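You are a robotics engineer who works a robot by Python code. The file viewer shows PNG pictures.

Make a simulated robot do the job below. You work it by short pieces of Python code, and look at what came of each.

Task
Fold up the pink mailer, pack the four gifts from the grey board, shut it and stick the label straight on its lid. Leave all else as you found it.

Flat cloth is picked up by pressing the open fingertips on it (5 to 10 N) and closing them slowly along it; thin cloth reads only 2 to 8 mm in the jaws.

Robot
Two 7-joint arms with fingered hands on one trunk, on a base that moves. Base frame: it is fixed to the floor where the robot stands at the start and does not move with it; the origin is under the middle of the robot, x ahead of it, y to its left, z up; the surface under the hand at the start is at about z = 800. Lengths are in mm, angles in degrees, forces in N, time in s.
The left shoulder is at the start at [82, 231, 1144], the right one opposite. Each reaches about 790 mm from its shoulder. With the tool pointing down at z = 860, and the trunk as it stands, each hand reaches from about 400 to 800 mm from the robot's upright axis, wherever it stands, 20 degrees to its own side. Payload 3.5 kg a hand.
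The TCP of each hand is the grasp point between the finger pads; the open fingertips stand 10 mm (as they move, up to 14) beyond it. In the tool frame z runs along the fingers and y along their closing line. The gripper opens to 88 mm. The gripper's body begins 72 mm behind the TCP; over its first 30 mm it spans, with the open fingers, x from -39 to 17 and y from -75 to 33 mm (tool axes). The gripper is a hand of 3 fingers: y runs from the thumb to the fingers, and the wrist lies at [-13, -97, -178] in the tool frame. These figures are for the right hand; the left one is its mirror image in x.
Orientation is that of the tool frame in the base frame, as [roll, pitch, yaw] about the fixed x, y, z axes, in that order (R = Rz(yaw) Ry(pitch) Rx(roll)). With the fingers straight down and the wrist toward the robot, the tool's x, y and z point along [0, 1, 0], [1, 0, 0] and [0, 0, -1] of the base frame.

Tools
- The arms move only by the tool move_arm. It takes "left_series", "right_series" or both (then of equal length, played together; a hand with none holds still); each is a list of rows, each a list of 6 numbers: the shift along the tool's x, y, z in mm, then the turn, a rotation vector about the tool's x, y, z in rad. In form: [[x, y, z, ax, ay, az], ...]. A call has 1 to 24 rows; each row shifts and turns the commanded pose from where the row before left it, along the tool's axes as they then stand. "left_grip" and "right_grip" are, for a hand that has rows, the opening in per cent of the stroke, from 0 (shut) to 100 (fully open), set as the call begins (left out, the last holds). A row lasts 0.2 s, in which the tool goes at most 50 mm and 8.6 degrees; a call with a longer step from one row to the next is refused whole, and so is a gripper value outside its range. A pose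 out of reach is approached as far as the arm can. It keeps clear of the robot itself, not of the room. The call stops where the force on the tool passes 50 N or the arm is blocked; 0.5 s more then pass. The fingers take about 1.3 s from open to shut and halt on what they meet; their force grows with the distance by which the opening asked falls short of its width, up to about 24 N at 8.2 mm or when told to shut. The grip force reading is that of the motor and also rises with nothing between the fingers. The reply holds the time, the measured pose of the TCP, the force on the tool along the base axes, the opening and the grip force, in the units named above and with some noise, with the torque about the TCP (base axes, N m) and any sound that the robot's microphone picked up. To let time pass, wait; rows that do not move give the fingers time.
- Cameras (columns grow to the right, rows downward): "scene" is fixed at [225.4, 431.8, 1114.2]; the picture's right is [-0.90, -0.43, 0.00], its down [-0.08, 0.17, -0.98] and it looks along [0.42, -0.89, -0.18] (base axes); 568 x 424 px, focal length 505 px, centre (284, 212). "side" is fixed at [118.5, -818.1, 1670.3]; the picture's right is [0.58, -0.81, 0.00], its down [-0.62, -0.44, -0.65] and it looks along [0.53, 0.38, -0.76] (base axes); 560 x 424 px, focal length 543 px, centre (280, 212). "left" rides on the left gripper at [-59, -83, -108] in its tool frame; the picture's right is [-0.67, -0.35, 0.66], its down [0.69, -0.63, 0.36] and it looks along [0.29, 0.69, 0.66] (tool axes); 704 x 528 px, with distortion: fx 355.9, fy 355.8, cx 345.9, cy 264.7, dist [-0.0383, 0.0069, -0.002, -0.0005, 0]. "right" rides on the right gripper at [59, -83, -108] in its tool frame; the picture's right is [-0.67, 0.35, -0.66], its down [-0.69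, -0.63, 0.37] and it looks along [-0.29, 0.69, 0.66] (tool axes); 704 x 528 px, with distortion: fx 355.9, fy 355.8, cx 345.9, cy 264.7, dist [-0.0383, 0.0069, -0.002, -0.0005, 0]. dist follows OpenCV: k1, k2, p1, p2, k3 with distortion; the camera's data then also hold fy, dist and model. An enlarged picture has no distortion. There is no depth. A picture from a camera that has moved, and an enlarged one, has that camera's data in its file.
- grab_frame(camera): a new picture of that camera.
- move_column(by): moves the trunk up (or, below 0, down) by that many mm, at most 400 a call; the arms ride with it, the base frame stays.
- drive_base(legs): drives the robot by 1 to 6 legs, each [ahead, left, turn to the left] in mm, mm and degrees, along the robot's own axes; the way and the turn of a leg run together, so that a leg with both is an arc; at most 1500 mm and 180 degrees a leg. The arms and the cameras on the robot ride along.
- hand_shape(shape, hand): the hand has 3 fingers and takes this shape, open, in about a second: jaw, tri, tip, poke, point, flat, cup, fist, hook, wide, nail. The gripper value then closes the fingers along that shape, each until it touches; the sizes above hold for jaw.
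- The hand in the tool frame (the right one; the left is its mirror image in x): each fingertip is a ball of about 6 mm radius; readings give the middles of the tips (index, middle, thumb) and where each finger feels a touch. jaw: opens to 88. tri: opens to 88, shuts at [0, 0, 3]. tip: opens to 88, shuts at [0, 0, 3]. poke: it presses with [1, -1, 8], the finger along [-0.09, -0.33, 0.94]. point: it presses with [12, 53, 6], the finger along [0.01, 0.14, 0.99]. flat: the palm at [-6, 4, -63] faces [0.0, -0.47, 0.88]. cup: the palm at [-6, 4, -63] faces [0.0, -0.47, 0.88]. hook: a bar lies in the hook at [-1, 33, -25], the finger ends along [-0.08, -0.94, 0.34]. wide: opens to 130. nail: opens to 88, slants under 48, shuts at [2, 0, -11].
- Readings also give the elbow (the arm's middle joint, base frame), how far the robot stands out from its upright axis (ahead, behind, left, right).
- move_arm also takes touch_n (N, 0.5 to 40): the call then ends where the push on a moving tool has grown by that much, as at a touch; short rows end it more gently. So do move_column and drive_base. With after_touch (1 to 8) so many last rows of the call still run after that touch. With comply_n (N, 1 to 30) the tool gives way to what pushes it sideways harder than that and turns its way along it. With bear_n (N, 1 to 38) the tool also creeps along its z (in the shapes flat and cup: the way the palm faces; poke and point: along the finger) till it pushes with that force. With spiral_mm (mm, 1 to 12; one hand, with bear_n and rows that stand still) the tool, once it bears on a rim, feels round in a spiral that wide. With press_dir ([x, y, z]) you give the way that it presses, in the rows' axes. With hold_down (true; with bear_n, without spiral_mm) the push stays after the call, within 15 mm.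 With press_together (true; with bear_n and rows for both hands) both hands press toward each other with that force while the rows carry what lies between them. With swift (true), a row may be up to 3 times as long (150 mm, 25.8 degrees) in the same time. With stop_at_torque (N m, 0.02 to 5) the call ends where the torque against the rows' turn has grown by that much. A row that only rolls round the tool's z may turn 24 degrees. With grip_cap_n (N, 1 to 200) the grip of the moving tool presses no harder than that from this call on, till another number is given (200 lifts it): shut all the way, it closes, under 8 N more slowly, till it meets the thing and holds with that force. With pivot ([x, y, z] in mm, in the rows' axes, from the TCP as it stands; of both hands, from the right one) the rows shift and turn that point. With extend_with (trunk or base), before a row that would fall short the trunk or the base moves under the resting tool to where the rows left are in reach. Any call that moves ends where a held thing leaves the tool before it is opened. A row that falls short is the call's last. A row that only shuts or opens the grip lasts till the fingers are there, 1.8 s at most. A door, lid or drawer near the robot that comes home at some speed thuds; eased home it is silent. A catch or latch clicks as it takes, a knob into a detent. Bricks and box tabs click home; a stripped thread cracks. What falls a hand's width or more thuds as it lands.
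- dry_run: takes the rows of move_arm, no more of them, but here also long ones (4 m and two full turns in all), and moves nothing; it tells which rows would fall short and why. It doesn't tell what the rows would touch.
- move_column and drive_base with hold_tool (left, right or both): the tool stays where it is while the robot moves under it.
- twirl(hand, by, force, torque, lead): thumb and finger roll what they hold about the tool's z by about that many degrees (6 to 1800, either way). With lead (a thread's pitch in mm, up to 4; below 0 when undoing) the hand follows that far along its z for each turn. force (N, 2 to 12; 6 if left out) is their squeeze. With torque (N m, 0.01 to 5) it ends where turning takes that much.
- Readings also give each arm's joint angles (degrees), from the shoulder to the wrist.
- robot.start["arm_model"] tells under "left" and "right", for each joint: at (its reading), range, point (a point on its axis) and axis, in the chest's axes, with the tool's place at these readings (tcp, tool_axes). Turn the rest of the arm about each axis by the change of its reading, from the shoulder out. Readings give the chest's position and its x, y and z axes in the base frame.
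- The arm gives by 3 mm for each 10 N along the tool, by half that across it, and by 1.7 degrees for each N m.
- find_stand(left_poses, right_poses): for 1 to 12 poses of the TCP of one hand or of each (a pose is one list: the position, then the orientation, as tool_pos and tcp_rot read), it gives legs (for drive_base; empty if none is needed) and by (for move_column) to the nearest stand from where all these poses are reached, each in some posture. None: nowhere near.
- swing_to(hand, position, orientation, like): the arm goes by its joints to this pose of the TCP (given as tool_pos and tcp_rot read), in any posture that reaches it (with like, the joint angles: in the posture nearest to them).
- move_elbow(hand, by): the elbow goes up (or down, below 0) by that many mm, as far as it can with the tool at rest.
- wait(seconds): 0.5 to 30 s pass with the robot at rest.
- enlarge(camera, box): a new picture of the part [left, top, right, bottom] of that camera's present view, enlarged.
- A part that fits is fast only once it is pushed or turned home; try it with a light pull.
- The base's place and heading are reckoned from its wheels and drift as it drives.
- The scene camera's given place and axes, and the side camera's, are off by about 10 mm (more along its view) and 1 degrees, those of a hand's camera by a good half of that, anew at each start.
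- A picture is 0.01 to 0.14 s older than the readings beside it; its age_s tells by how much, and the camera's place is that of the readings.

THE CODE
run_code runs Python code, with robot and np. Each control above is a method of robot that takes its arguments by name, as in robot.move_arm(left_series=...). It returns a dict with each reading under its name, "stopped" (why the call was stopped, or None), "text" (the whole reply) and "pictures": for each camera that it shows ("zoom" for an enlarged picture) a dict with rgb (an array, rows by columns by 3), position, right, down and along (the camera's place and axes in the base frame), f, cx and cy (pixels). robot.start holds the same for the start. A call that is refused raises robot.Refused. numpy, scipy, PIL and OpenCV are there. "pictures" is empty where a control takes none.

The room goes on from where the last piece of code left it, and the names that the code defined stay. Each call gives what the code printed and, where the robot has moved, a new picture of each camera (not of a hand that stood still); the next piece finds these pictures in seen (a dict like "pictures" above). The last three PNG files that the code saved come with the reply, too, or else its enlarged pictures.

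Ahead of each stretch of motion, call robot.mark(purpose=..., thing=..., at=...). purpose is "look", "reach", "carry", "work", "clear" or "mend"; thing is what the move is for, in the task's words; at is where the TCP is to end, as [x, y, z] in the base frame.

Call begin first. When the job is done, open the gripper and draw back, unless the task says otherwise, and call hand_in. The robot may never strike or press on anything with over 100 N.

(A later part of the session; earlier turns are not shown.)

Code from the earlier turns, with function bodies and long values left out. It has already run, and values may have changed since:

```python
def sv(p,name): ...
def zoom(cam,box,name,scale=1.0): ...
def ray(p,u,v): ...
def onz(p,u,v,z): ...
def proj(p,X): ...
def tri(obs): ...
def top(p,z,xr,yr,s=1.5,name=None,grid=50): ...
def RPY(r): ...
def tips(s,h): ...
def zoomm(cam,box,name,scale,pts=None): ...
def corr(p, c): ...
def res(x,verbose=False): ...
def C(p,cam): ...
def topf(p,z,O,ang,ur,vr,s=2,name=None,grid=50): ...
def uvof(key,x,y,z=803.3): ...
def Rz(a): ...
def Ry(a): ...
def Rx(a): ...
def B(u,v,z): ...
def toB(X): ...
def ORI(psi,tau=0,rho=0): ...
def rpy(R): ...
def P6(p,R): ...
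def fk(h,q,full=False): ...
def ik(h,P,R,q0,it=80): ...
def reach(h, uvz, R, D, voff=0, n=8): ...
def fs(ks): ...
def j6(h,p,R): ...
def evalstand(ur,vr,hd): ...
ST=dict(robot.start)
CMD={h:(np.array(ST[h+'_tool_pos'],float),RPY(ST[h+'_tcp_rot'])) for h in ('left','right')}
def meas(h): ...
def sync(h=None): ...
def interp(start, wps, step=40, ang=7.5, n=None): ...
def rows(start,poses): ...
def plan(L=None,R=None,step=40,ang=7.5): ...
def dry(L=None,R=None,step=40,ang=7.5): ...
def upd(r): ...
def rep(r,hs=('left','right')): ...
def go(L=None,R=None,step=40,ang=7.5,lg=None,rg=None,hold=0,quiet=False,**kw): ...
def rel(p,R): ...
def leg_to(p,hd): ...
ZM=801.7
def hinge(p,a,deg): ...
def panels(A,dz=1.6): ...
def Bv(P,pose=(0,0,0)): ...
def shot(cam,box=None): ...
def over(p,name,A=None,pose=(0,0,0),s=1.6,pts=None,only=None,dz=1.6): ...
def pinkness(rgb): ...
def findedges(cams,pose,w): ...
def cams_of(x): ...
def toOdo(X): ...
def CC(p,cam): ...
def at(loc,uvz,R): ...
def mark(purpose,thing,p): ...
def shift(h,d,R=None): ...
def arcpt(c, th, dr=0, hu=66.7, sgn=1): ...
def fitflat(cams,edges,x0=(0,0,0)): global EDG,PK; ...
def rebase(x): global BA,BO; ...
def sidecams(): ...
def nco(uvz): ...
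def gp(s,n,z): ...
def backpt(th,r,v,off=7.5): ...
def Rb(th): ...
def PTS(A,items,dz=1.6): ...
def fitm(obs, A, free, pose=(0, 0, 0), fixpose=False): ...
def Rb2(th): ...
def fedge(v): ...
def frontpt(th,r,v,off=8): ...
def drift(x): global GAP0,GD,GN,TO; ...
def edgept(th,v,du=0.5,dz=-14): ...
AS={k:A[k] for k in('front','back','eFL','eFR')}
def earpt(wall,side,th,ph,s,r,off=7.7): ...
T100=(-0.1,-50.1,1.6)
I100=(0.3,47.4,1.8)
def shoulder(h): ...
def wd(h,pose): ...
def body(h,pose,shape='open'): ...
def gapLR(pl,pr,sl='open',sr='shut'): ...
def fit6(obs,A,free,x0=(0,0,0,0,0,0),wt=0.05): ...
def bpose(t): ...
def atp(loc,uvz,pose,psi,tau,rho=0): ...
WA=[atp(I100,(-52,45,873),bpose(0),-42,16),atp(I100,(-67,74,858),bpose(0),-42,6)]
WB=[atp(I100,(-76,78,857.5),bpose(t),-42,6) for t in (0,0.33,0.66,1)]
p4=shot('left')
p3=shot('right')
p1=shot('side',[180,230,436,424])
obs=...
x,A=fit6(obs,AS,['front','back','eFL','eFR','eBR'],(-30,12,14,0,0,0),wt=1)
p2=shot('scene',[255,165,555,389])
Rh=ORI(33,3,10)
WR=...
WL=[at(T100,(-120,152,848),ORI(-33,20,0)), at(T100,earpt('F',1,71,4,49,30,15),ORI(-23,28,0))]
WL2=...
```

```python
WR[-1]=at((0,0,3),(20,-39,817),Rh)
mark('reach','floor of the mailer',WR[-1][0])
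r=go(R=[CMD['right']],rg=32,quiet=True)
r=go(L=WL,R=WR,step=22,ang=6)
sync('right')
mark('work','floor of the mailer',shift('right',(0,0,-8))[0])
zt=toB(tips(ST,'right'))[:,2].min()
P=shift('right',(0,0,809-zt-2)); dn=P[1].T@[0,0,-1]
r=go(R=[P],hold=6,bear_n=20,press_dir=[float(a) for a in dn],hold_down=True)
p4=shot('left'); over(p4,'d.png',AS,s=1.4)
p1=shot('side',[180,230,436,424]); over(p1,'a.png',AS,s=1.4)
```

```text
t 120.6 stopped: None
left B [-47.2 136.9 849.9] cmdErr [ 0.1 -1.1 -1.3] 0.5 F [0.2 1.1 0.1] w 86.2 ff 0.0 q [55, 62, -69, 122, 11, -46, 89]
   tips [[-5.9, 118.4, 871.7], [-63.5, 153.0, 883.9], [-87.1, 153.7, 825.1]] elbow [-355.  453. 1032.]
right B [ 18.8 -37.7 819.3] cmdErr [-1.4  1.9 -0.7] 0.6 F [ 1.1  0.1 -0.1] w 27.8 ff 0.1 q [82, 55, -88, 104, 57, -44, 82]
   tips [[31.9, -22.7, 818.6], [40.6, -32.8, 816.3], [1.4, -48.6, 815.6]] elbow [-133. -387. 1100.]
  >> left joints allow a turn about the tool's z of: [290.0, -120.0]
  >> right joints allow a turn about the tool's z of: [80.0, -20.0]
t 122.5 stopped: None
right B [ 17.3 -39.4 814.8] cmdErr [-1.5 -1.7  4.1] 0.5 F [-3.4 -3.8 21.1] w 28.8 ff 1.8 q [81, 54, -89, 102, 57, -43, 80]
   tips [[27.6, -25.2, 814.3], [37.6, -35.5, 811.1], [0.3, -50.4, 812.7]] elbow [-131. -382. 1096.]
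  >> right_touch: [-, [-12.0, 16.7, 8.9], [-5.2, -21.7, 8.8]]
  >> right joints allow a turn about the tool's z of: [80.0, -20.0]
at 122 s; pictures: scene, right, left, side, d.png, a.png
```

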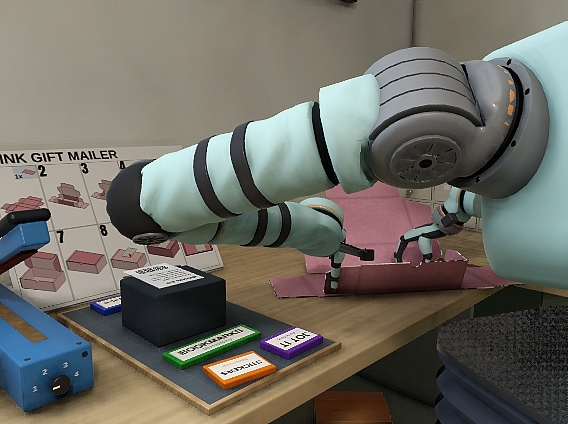

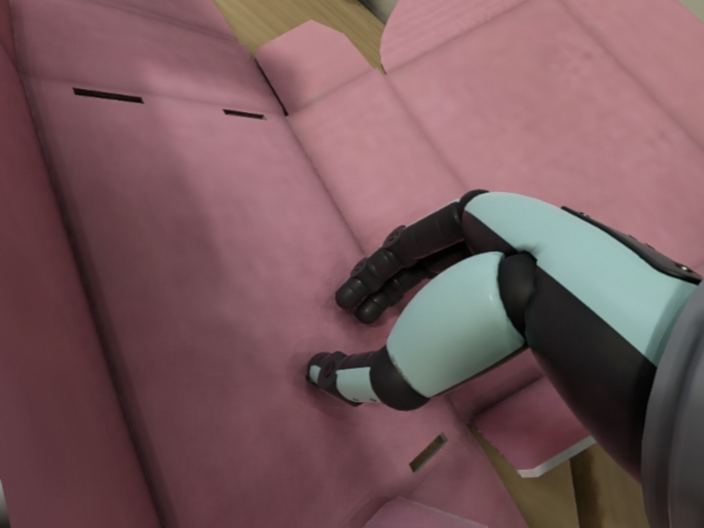

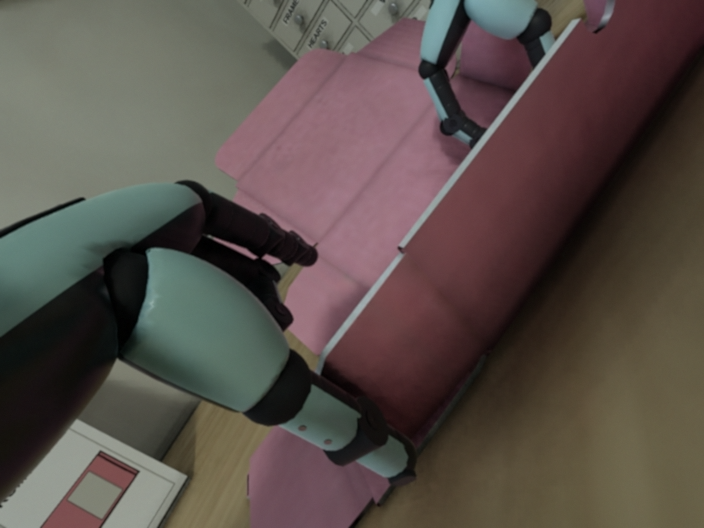

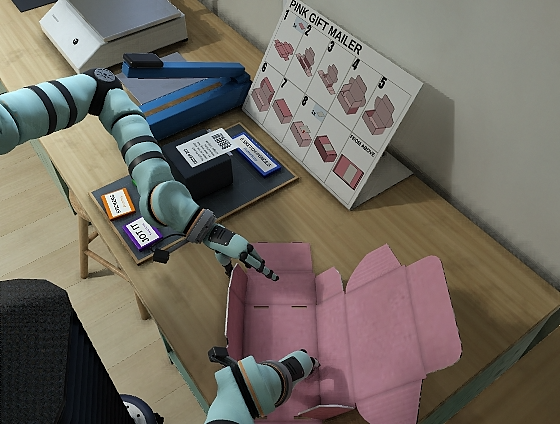

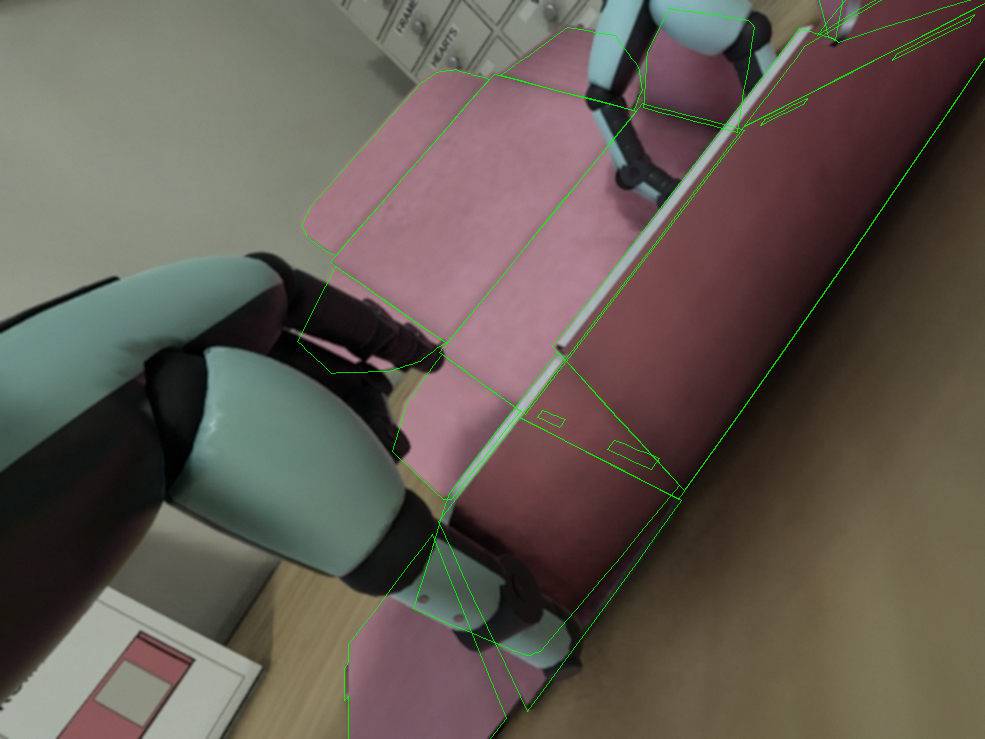

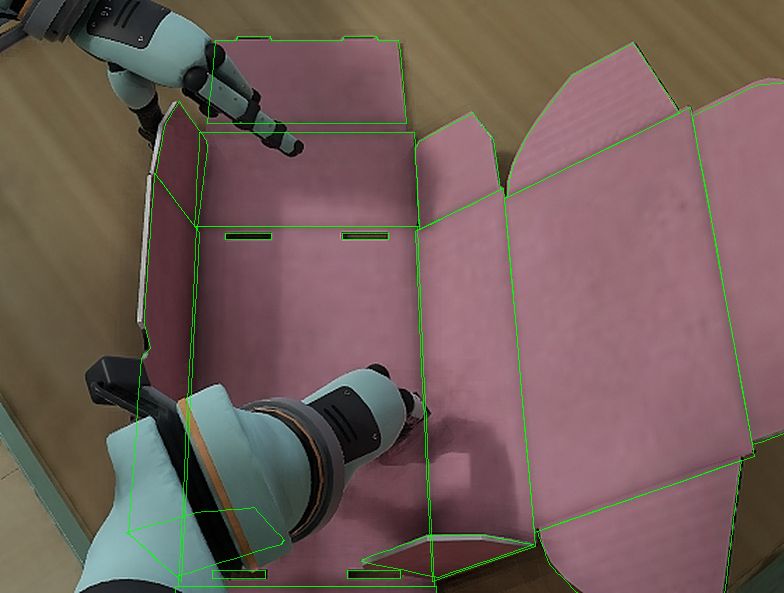

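```python
mark('work','front left ear of the mailer',WL2[-1][0])
r=go(L=WL2,step=16,ang=6); rep(r,['right'])
p4=shot('left'); over(p4,'d.png',{**AS,'eFL':166},s=1.4)
p3=shot('right'); over(p3,'c.png',{**AS,'eFL':166},s=1.4)
p1=shot('side',[180,230,436,424]); over(p1,'a.png',{**AS,'eFL':166},s=1.4)
```

```text
t 126.8 stopped: None
left B [-37.5  19.4 859.4] cmdErr [-0.8 -1.  -0.8] 0.4 F [-0.4  0.3  0.6] w 88.2 ff 0.0 q [84, 51, -93, 102, 15, 0, 64]
   tips [[-16.9, -21.1, 880.9], [-40.5, 41.9, 893.6], [-58.1, 57.7, 834.8]] elbow [-257.  386. 1096.]
  >> left_touch: [-, -, [-5.9, -52.3, 1.7]]
  >> right_touch: [-, [-10.8, 16.9, 9.0], [-5.5, -22.8, 8.4]]
  >> left joints allow a turn about the tool's z of: [270.0, -140.0]
t 126.8 stopped: None
right B [ 17.2 -39.3 814.9] cmdErr [-0.   0.1  0.1] 0.0 F [-0.8 -2.  19.7] w 27.8 ff 0.4 q [81, 54, -88, 103, 57, -43, 81]
   tips [[30.5, -23.8, 813.2], [35.9, -36.3, 811.2], [0.3, -50.3, 812.8]] elbow [-129. -387. 1096.]
  >> left_touch: [-, -, [-5.9, -52.3, 1.7]]
  >> right_touch: [-, [-10.8, 16.9, 9.0], [-5.5, -22.8, 8.4]]
  >> left joints allow a turn about the tool's z of: [270.0, -140.0]
at 127 s; pictures: scene, left, side, d.png, c.png, a.png
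```

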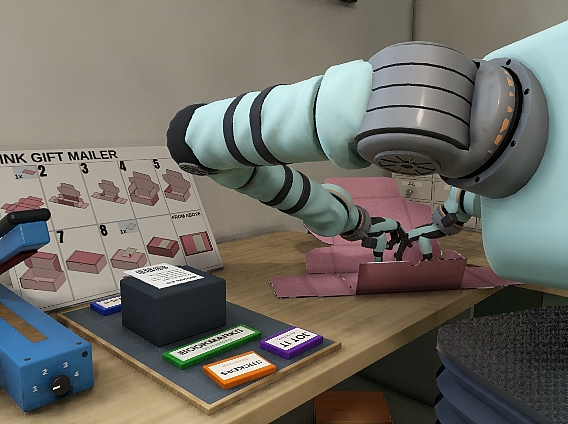

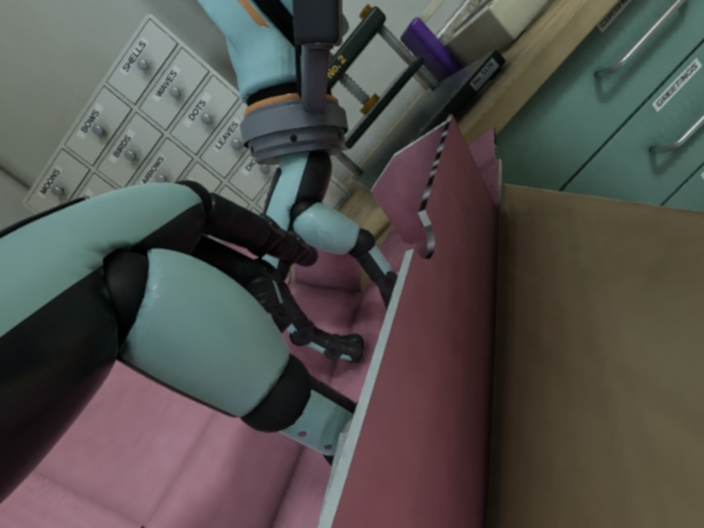

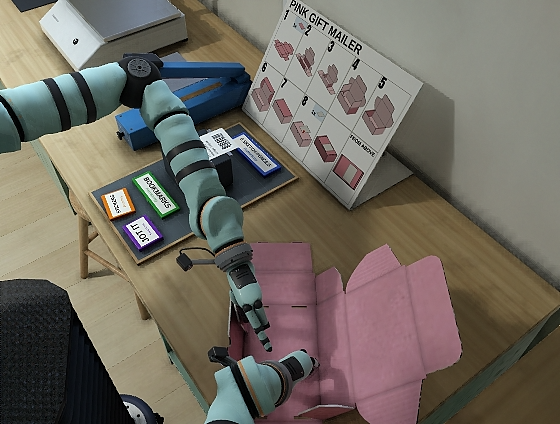

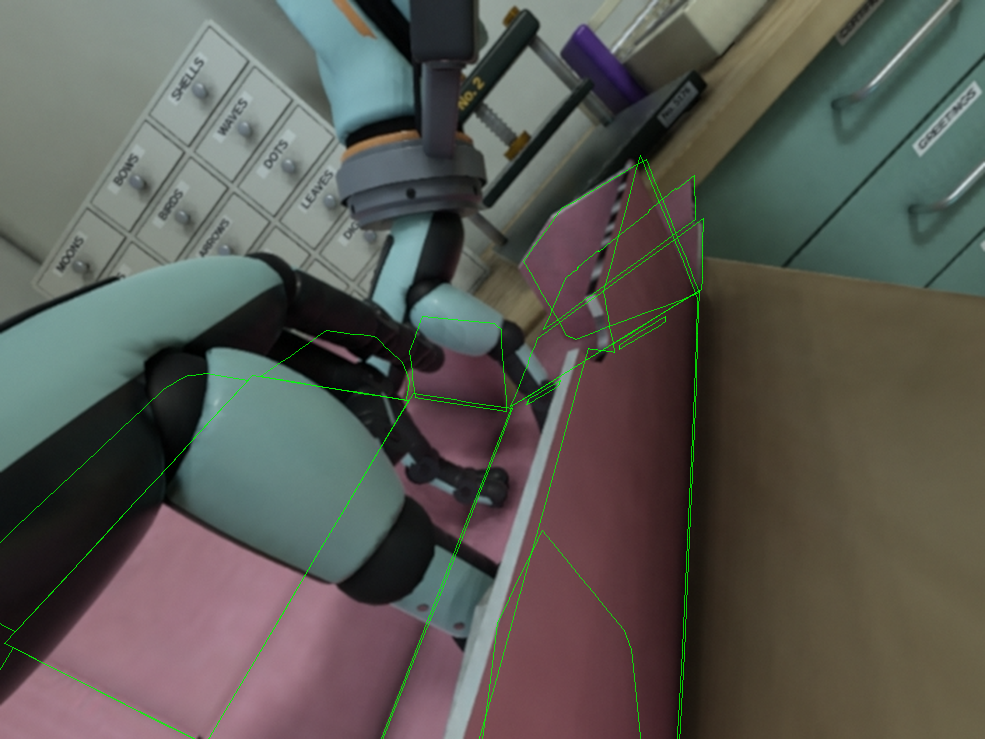

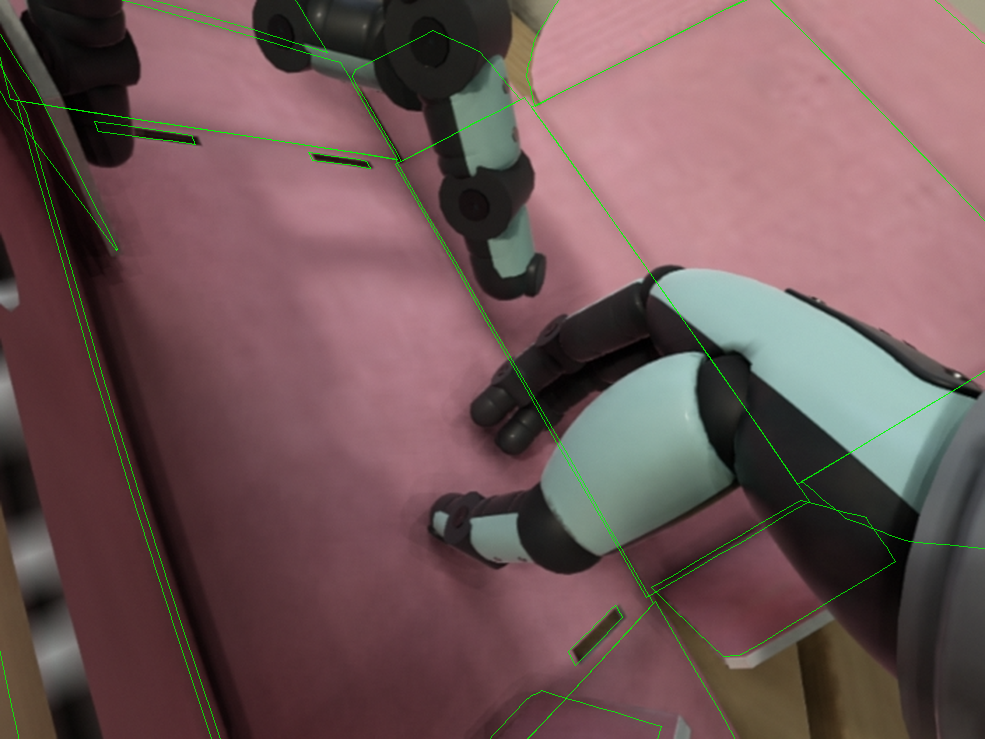

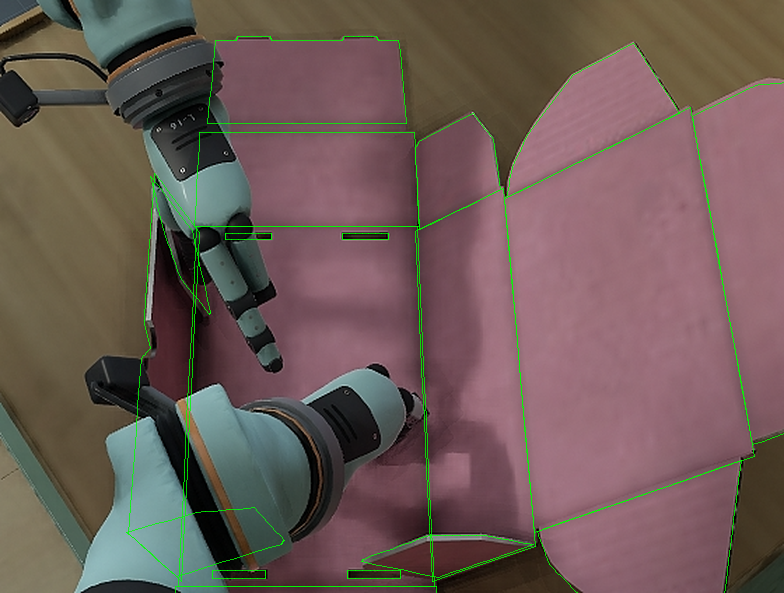

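```python
print('shoulders',toB(shoulder('left')).round(0),toB(shoulder('right')).round(0),'board',toB(toOdo([815,-500,800])).round(0),toB(toOdo([950,-100,800])).round(0))
W=[at(T100,(-45,68,862),ORI(-61,23,0)), at(T100,(-30,100,892),ORI(-57,12,0)), at(I100,(78,160,900),ORI(-47,-3,0)), at(I100,(112,188,860),ORI(-44,-6,0)), at(I100,(121,180,837),ORI(-44,-6,0)), at(I100,(119,155,835),ORI(-44,-6,0))]
Wf=[]
for ph in (0,25,50,75,100,125,145,158,167):
    th=np.interp(ph,[0,50,90,130,167],[63,59,50,45,42.5]); rr=np.interp(ph,[0,90,172],[39,28,27])
    Wf.append(at(I100,earpt('B',1,th,ph,46,rr),ORI(-np.interp(ph,[0,90,172],[44,54,58]),np.interp(ph,[0,90,172],[-6,3,2]),0)))
for w in W+Wf: print(toB(w[0]+w[1]@I100).round(0),toB(w[0]+w[1]@T100).round(0),toB(j6('left',*w)).round(0),round(wd('left',w)),gapLR(w,CMD['right'])[0])
r=dry(L=W+Wf)
```

```text
shoulders [-492.  194. 1144.] [-425. -273. 1117.] board [146. 331. 800.] [-101.  673.  800.]
[ -1. -10. 900.] [-45.  68. 862.] [ -89.  173. 1009.] 426 18
[ 22.  20. 912.] [-30. 100. 892.] [ -64.  177. 1058.] 436 44
[ 78. 160. 900.] [ 11. 231. 905.] [  -5.  267. 1087.] 496 176
[112. 188. 860.] [ 42. 255. 870.] [  31.  284. 1054.] 538 206
[121. 180. 837.] [ 51. 247. 847.] [  40.  276. 1031.] 550 201
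[119. 155. 835.] [ 49. 222. 845.] [  38.  251. 1029.] 545 177
[ 91. 151. 833.] [ 21. 218. 843.] [  10.  247. 1027.] 518 164
[ 73. 150. 839.] [  6. 221. 845.] [  -9.  255. 1027.] 501 158
[ 58. 140. 845.] [ -6. 214. 847.] [ -24.  256. 1028.] 486 147
[ 50. 124. 851.] [ -9. 201. 849.] [ -31.  250. 1027.] 479 130
[ 50. 105. 853.] [ -7. 184. 849.] [ -29.  236. 1026.] 480 111
[ 56.  85. 851.] [  1. 165. 847.] [ -20.  218. 1024.] 488 92
[ 64.  72. 844.] [ 10. 153. 840.] [  -9.  205. 1018.] 499 80
[ 70.  65. 838.] [ 17. 147. 835.] [  -1.  199. 1012.] 508 76
[ 75.  62. 833.] [ 22. 144. 830.] [   5.  196. 1007.] 515 74
every row is in reach
left fingertips at the last pose, as now bent (base frame): [[538.0, -616.0, 833.0], [569.0, -569.0, 872.0], [580.0, -525.0, 830.0]]
at 127 s; pictures: scene, side
```

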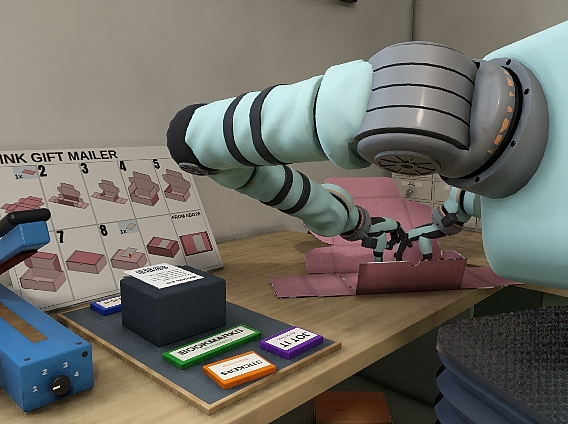

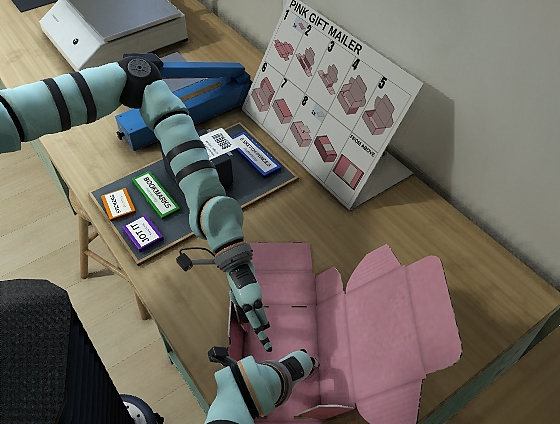

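```python
W[0]=at(T100,(-47,73,862),ORI(-61,24,0)); W[1]=at(T100,(-33,104,892),ORI(-57,12,0))
mark('reach','back left ear of the mailer',W[-1][0])
r=go(L=W,step=28,ang=6)
mark('work','back left ear of the mailer',Wf[-1][0])
r=go(L=Wf,step=16,ang=6)
A_={**AS,'eFL':92,'eBL':167,'back':42.5}
p4=shot('left'); over(p4,'d.png',A_,s=1.4)
p3=shot('right'); over(p3,'c.png',A_,s=1.4)
p1=shot('side',[180,230,436,424]); over(p1,'a.png',A_,s=1.4)
```

```text
t 130.4 stopped: None
left B [ 86.3 182.6 840.6] cmdErr [ 1.3 -4.8 -1.1] 0.3 F [0.5 0.2 0.4] w 83.4 ff 0.2 q [109, 35, -133, 60, -20, 34, 118]
   tips [[121.4, 147.4, 833.0], [93.1, 187.3, 880.8], [50.5, 217.8, 845.4]] elbow [-200.  289. 1186.]
  >> right_touch: [-, [-12.3, 16.9, 9.0], [-4.6, -20.8, 9.4]]
  >> left joints allow a turn about the tool's z of: [30.0, -20.0]
t 133.9 stopped: None
left B [ 47.7  99.6 832.7] cmdErr [-1.4 -2.2 -0.5] 0.4 F [-0.5 -1.1  0.7] w 79.4 ff 0.1 q [106, 37, -122, 73, -20, 24, 110]
   tips [[72.6, 58.1, 833.3], [52.4, 107.6, 872.7], [21.2, 142.6, 830.1]] elbow [-205.  301. 1172.]
  >> left_touch: [[4.3, 54.7, 4.7], -, -]
  >> right_touch: [-, [-11.9, 17.4, 8.9], [-3.9, -21.2, 9.6]]
  >> left joints allow a turn about the tool's z of: [50.0, -40.0]
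at 136 s; pictures: scene, left, side, d.png, c.png, a.png
```

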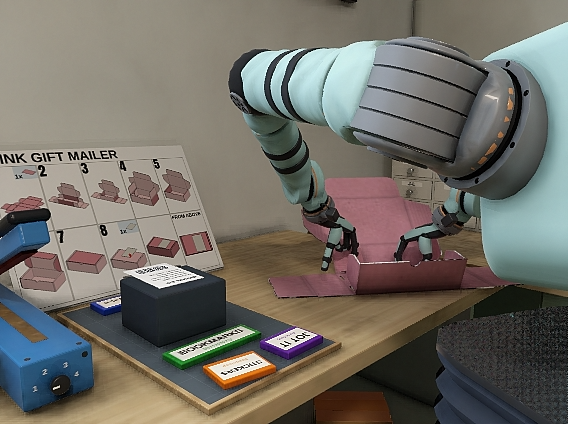

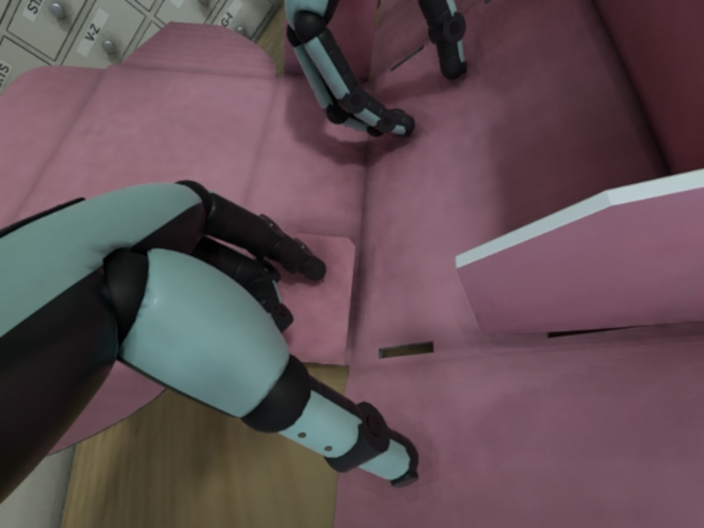

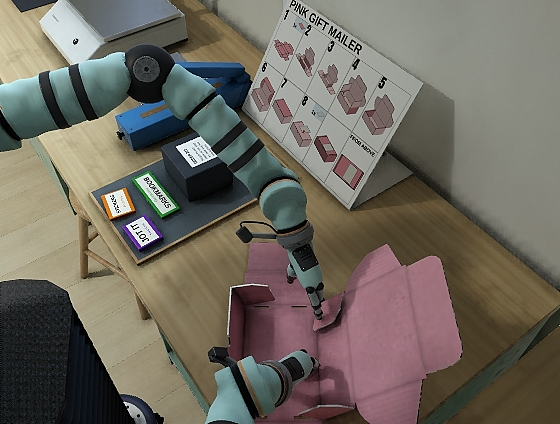

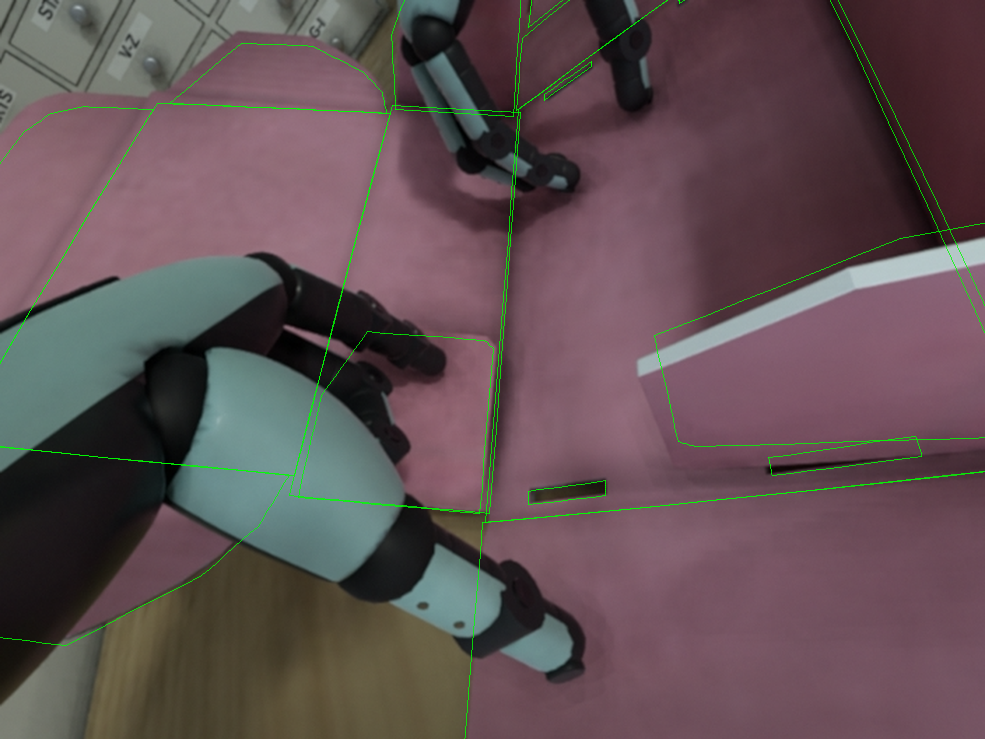

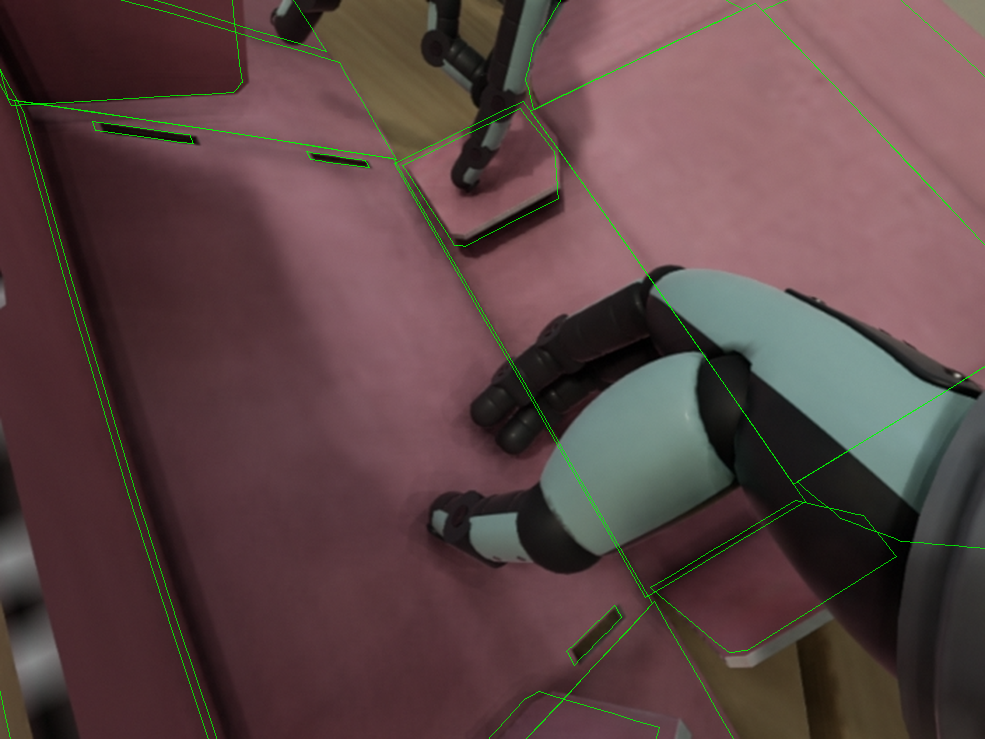

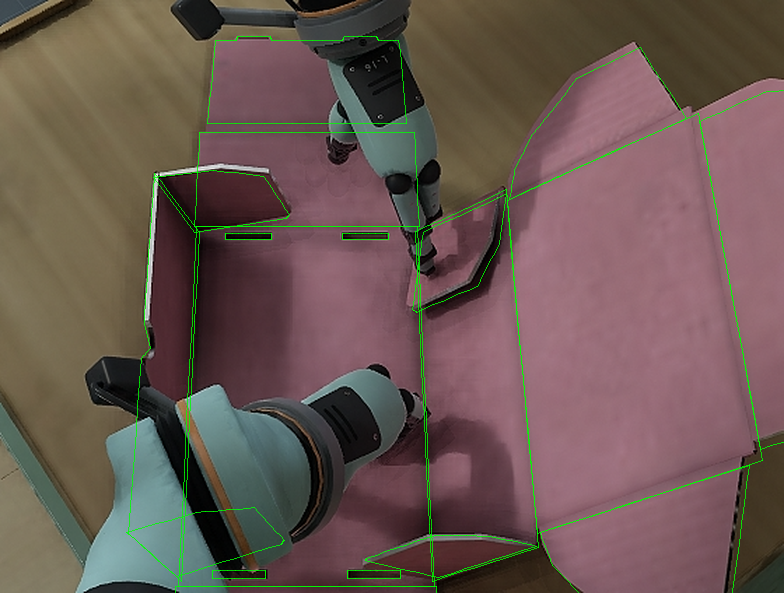

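```python
AS.update(front=74,eFL=91,eBL=88,back=44.5)
LMt=np.array([8.1,85.5,-12.3]); fd=np.array([0,0.87,0.49])
LC=LMt-16*fd
def earc(th,s,r,v=105):
    t=np.radians(th); return np.array([66.7+r*np.cos(t)-s*np.sin(t),v,ZM+r*np.sin(t)+s*np.cos(t)])
for psi in (-72,-80,-88):
    Rf=ORI(psi,24,0)
    W=[at(I100,(63,66,870),ORI(-58,3,0)), at(I100,(48,74,906),ORI(-62,10,0)), at(LC,(70,108,930),Rf)]
    Wd=[at(LC,earc(th,50,64.5),Rf) for th in (45,60,75,90)]
    print(psi,[round(wd('left',w)) for w in W+Wd],toB(W[-1][0]+Rf@I100).round(0),toB(W[-1][0]+Rf@T100).round(0)); r=dry(L=W+Wd)
```

```text
-72 [493, 477, 530, 550, 531, 514, 502] [ 59. 118. 900.] [ 31. 203. 861.]
every row is in reach
left fingertips at the last pose, as now bent (base frame): [[550.0, -520.0, 830.0], [591.0, -482.0, 853.0], [600.0, -455.0, 796.0]]
-80 [493, 477, 560, 579, 559, 542, 530] [ 60. 120. 900.] [ 44. 207. 861.]
every row is in reach
left fingertips at the last pose, as now bent (base frame): [[553.0, -522.0, 830.0], [599.0, -489.0, 853.0], [612.0, -464.0, 796.0]]
-88 [493, 477, 589, 607, 588, 571, 558] [ 62. 121. 900.] [ 58. 210. 861.]
left hand would fall short: row 9 (row 9: the arm is stretched; short by 25.0 mm and 0.0 degrees; another posture of the arm reaches the last pose; with extend_with the robot looks for a place from which the rows are in reach)
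left fingertips at the last pose, as now bent (base frame): [[555.0, -524.0, 830.0], [605.0, -497.0, 853.0], [622.0, -474.0, 796.0]]
at 138 s; pictures: scene, side
```

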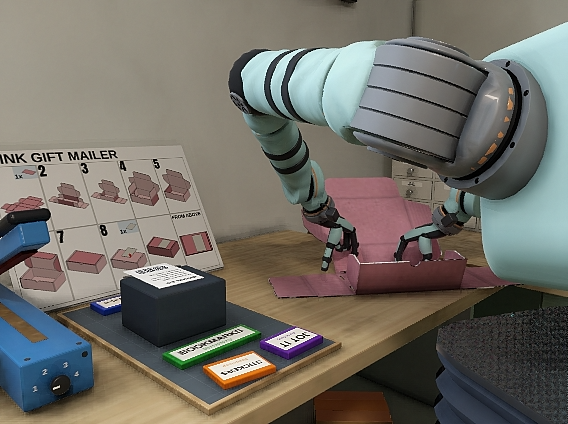

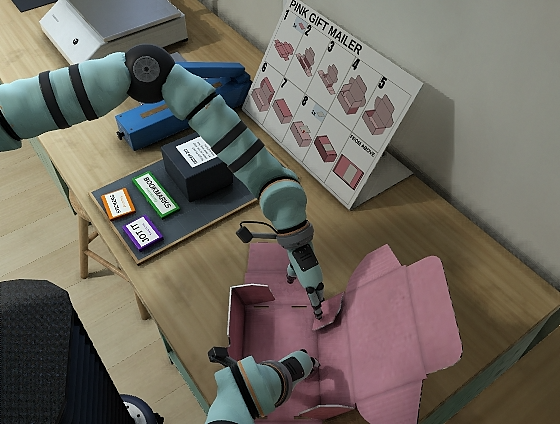

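```python
sync('left')
Rf=ORI(-73,24,0)
W=[at(I100,(63,66,870),ORI(-58,3,0)), at(I100,(48,74,906),ORI(-62,10,0)), at(LC,(70,108,928),Rf)]
mark('reach','back left ear of the mailer',at(LC,earc(45,50,64.5),Rf)[0])
r=go(L=W,step=25,ang=7)
r=robot.hand_shape(shape='flat',hand='left'); upd(r); rep(r,['left']); print(ST['left_fingertips'])
p3=shot('right'); over(p3,'c.png',AS,s=1.4)
p1=shot('side',[180,200,436,394]); over(p1,'a.png',AS,s=1.4)
p2=shot('scene',[235,165,495,359]); over(p2,'b.png',AS,s=1.4)
```

```text
t 140.8 stopped: None
left B [ 45.5 162.3 880.2] cmdErr [-0.   1.9 -0.3] 0.1 F [-0.1  0.8 -0.4] w 83.1 ff 0.0 q [88, 51, -96, 65, -21, 55, 68]
   tips [[58.7, 118.4, 898.0], [47.8, 182.5, 915.8], [31.2, 205.4, 858.2]] elbow [-252.  380. 1116.]
  >> right_touch: [-, [-13.1, 16.3, 9.1], [-4.2, -21.0, 8.8]]
  >> left joints allow a turn about the tool's z of: [40.0, -190.0]
t 141.7 stopped: None
left B [ 45.3 161.9 880.1] cmdErr [-0.2  1.5 -0.4] 0.2 F [ 0.  -0.5  0.6] w 0.0 ff 0.0 q [88, 51, -96, 65, -21, 55, 68]
   tips [[55.5, 97.7, 929.0], [75.2, 94.8, 926.7], [13.2, 127.2, 929.7]] elbow [-248.  382. 1117.]
  >> right_touch: [-, [-12.0, 17.0, 8.6], [-3.5, -20.9, 9.4]]
[[-9.2, 78.7, -18.4], [8.8, 85.6, -12.8], [-40.9, 41.9, -35.6]]
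at 142 s; pictures: scene, left, side, c.png, a.png, b.png
```

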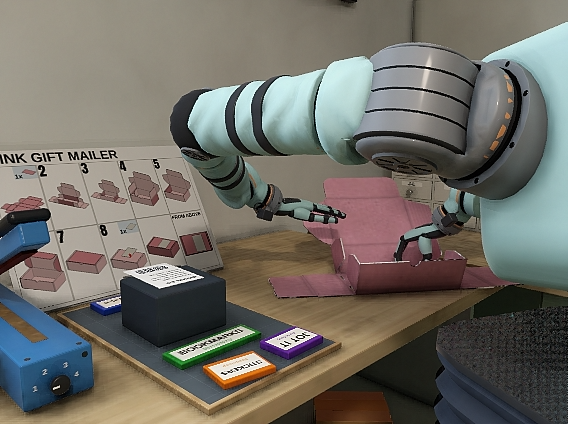

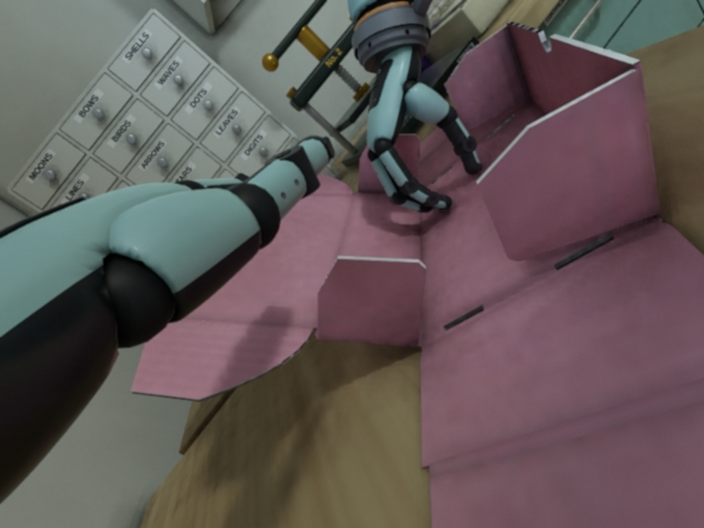

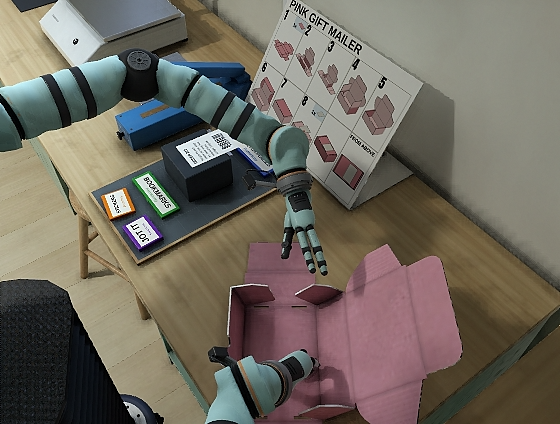

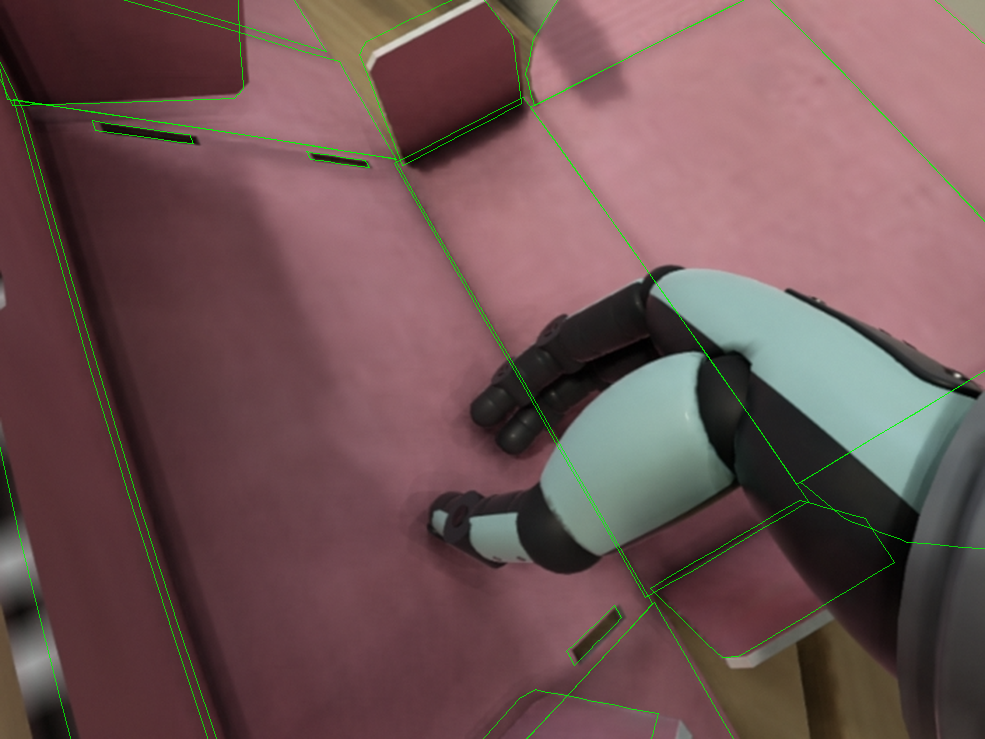

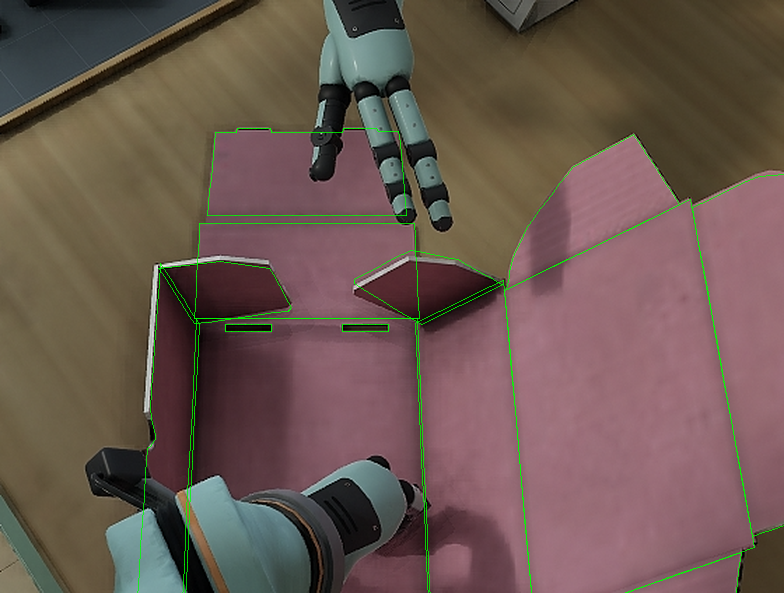

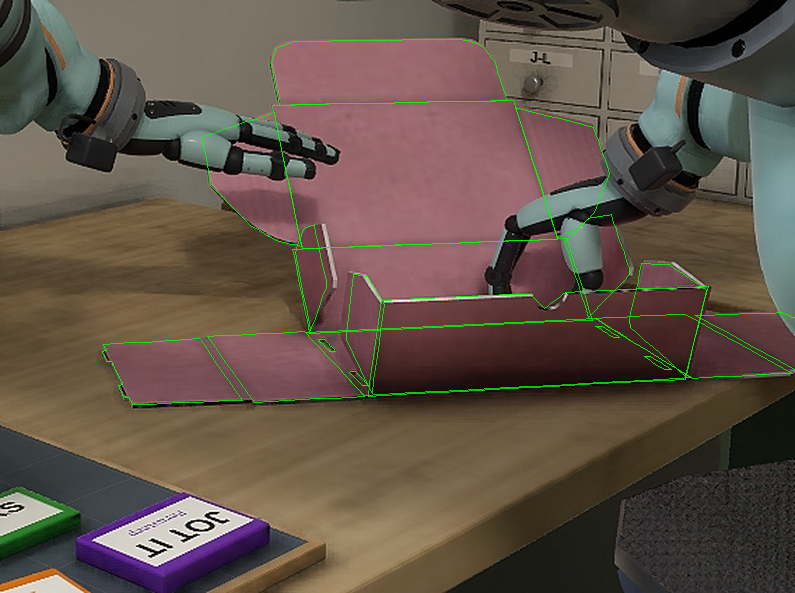

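```python
sync('left')
pS=shot('side',[270,200,370,290]); pC=shot('scene',[265,180,365,255])
p,R=meas('left')
def loc2(l): return p+R@np.array(l,float)
pts=[loc2(a) for a in ST['left_fingertips']]
for tip in ST['left_fingertips'][:2]:
    for d in (20,40,60): pts.append(loc2(np.array(tip)-d*np.array([0,np.cos(np.radians(42)),np.sin(np.radians(42))])))
over(pS,'a.png',None,s=1.6,pts=pts); over(pC,'b.png',None,s=1.6,pts=pts)
```

```text
at 142 s; pictures: a.png, b.png
```

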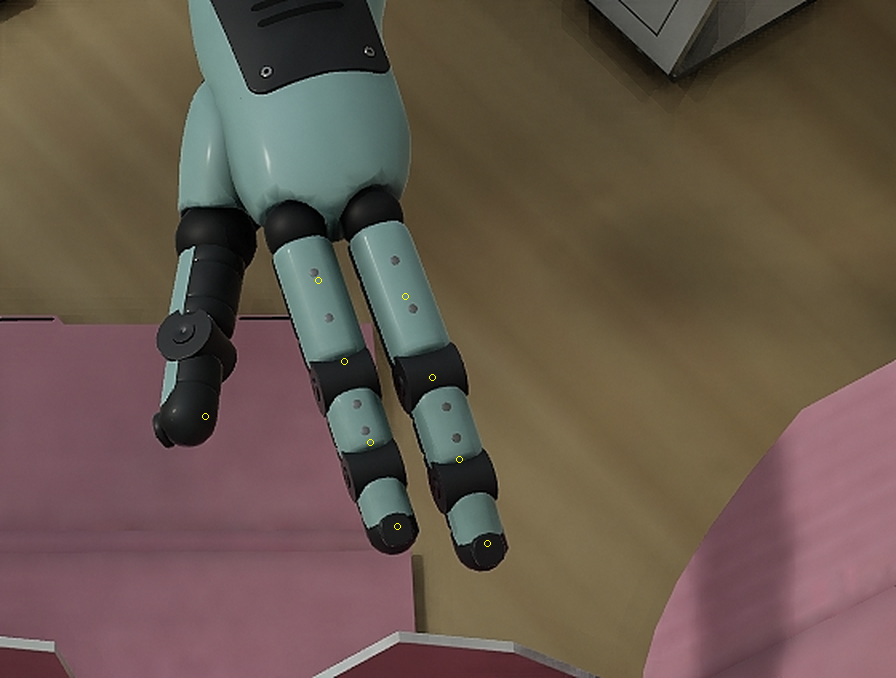

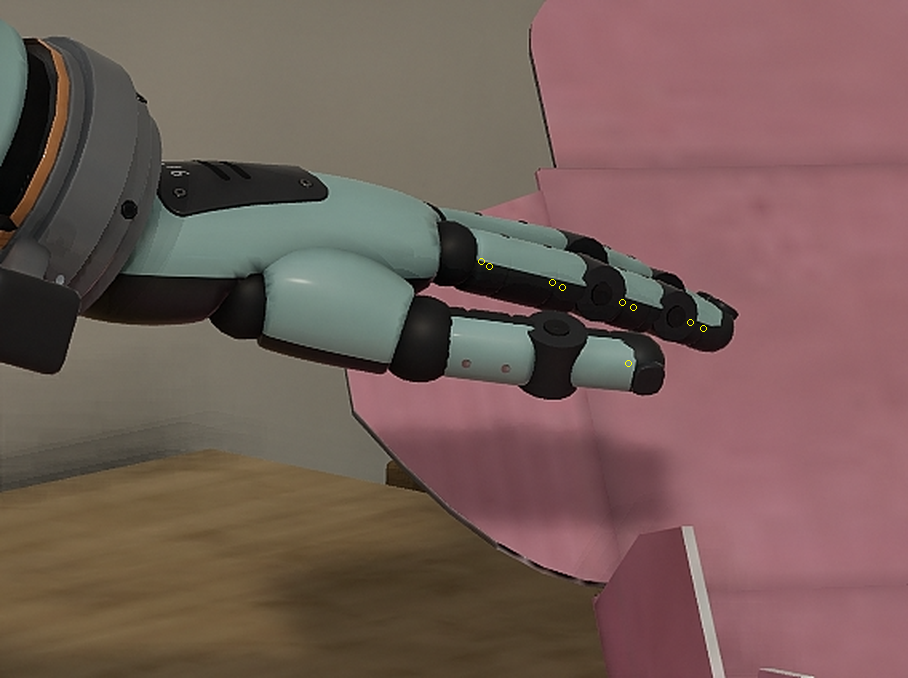

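```python
fd=np.array([0,0.743,0.669]); LMt=np.array([8.8,85.6,-12.8]); LC=LMt-18*fd
EARP=np.array([(0,66.8),(36.5,64.3),(62,50.8),(62,6.8)])
def earpoly(th,k=1):
    t=np.radians(th); P=np.array([(k*(66.7+r*np.cos(t)-s*np.sin(t)),ZM+r*np.sin(t)+s*np.cos(t)) for s,r in EARP])
    return np.vstack([np.linspace(a,b,60) for a,b in zip(P[:-1],P[1:])])
def zc(u,P,Rr=6.8):
    d=np.abs(P[:,0]-u); m=d<Rr
    return (P[m,1]+np.sqrt(Rr**2-d[m]**2)).max() if m.any() else 0
path=[]
for th,um,psi in ((44.5,82,-72),(53,72,-73),(62,60,-74),(70,47,-75),(78,34,-76),(85,23.5,-76),(90.5,16,-76)):
    P=earpoly(th); z1,z2=zc(um,P),zc(um-18.7,P)-1
    print(th,um,round(z1,1),round(z2,1)); path.append(at(LC,(um,104,max(z1,z2)),ORI(psi,35,0)))
pre=at(LC,(82,104,893),ORI(-72,35,0))
print([round(wd('left',w)) for w in path],toB(j6('left',*path[0])),toB(j6('left',*path[-1])),[gapLR(w,CMD['right'],'flat')[0] for w in path])
r=dry(L=[pre]+path)
```

```text
44.5 82 881.5 886.4
53 72 882.6 884.6
62 60 882.4 881.5
70 47 880.4 876.9
78 34 876.3 870.0
85 23.5 871.1 861.8
90.5 16 866.0 -1
[569, 564, 558, 551, 545, 539, 535] [ 15.8 320.4 914.8] [-34.9 324.5 894.4] [94, 92, 89, 88, 87, 87, 87]
every row is in reach
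left fingertips at the last pose, as now bent (base frame): [[524.0, -538.0, 865.0], [532.0, -556.0, 864.0], [528.0, -486.0, 858.0]]
at 142 s; pictures: scene, side
```

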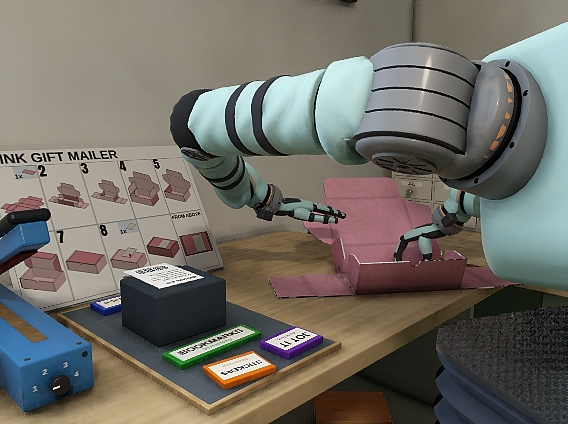

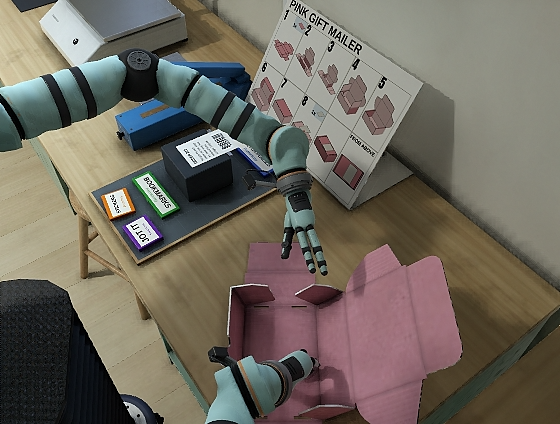

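```python
pre=at(LC,(82,104,890),ORI(-72,35,0))
r=go(L=[pre],step=18,ang=5)
sync('left')
dn=pre[1].T@[0,0,-1]
pp=[(p+np.array([0,0,-2.]),R) for p,R in path]
mark('work','back wall of the mailer',pp[-1][0])
p0=pp[0]
wp=[p0,(p0[0]+[0,0,-0.02],p0[1]),(p0[0]+[0,0,-0.04],p0[1]),(p0[0]+[0,0,-0.06],p0[1])]+pp[1:]
r=go(L=wp,step=7,hold=2,bear_n=6.5,press_dir=[float(a) for a in dn],hold_down=True); rep(r,['right'])
A_={**AS,'eBL':93,'back':90}
p4=shot('left'); over(p4,'d.png',A_,s=1.4)
p1=shot('side',[180,200,436,394]); over(p1,'a.png',A_,s=1.4)
p2=shot('scene',[235,165,495,359]); over(p2,'b.png',A_,s=1.4)
```

```text
t 143.2 stopped: None
left B [ 58.8 143.3 829.7] cmdErr [-1.  -0.7  1.5] 0.4 F [ 0.5 -1.   0.5] w 0.0 ff 0.1 q [76, 42, -87, 51, -17, 62, 54]
   tips [[66.1, 88.4, 890.0], [87.1, 85.2, 893.3], [31.0, 117.0, 888.5]] elbow [-242.  356. 1048.]
  >> right_touch: [-, [-11.5, 17.0, 8.6], [-3.4, -20.8, 9.2]]
  >> left joints allow a turn about the tool's z of: [20.0, -200.0]
t 147.3 stopped: None
left B [ -4.5 144.  795. ] cmdErr [-1.1 -1.5 -7.3] 0.2 F [ 0.3 -0.6  2. ] w 0.0 ff 0.0 q [70, 48, -86, 64, -17, 59, 49]
   tips [[-0.3, 90.0, 853.8], [19.5, 85.6, 858.9], [-34.3, 120.3, 853.9]] elbow [-272.  389. 1034.]
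  >> left_touch: [-, [11.6, 72.3, -27.4], -]
  >> right_touch: [-, [-12.1, 16.9, 9.4], [-4.3, -21.5, 8.4]]
  >> left joints allow a turn about the tool's z of: [250.0, -210.0]
t 147.3 stopped: None
right B [ 17.5 -39.3 814.8] cmdErr [0.2 0.1 0. ] 0.3 F [-1.4 -2.7 19. ] w 28.0 ff 1.1 q [81, 54, -88, 103, 56, -44, 81]
   tips [[30.7, -23.8, 813.1], [38.1, -36.3, 811.7], [0.5, -50.3, 812.6]] elbow [-129. -385. 1095.]
  >> left_touch: [-, [11.6, 72.3, -27.4], -]
  >> right_touch: [-, [-12.1, 16.9, 9.4], [-4.3, -21.5, 8.4]]
  >> left joints allow a turn about the tool's z of: [250.0, -210.0]
at 147 s; pictures: scene, left, side, d.png, a.png, b.png
```

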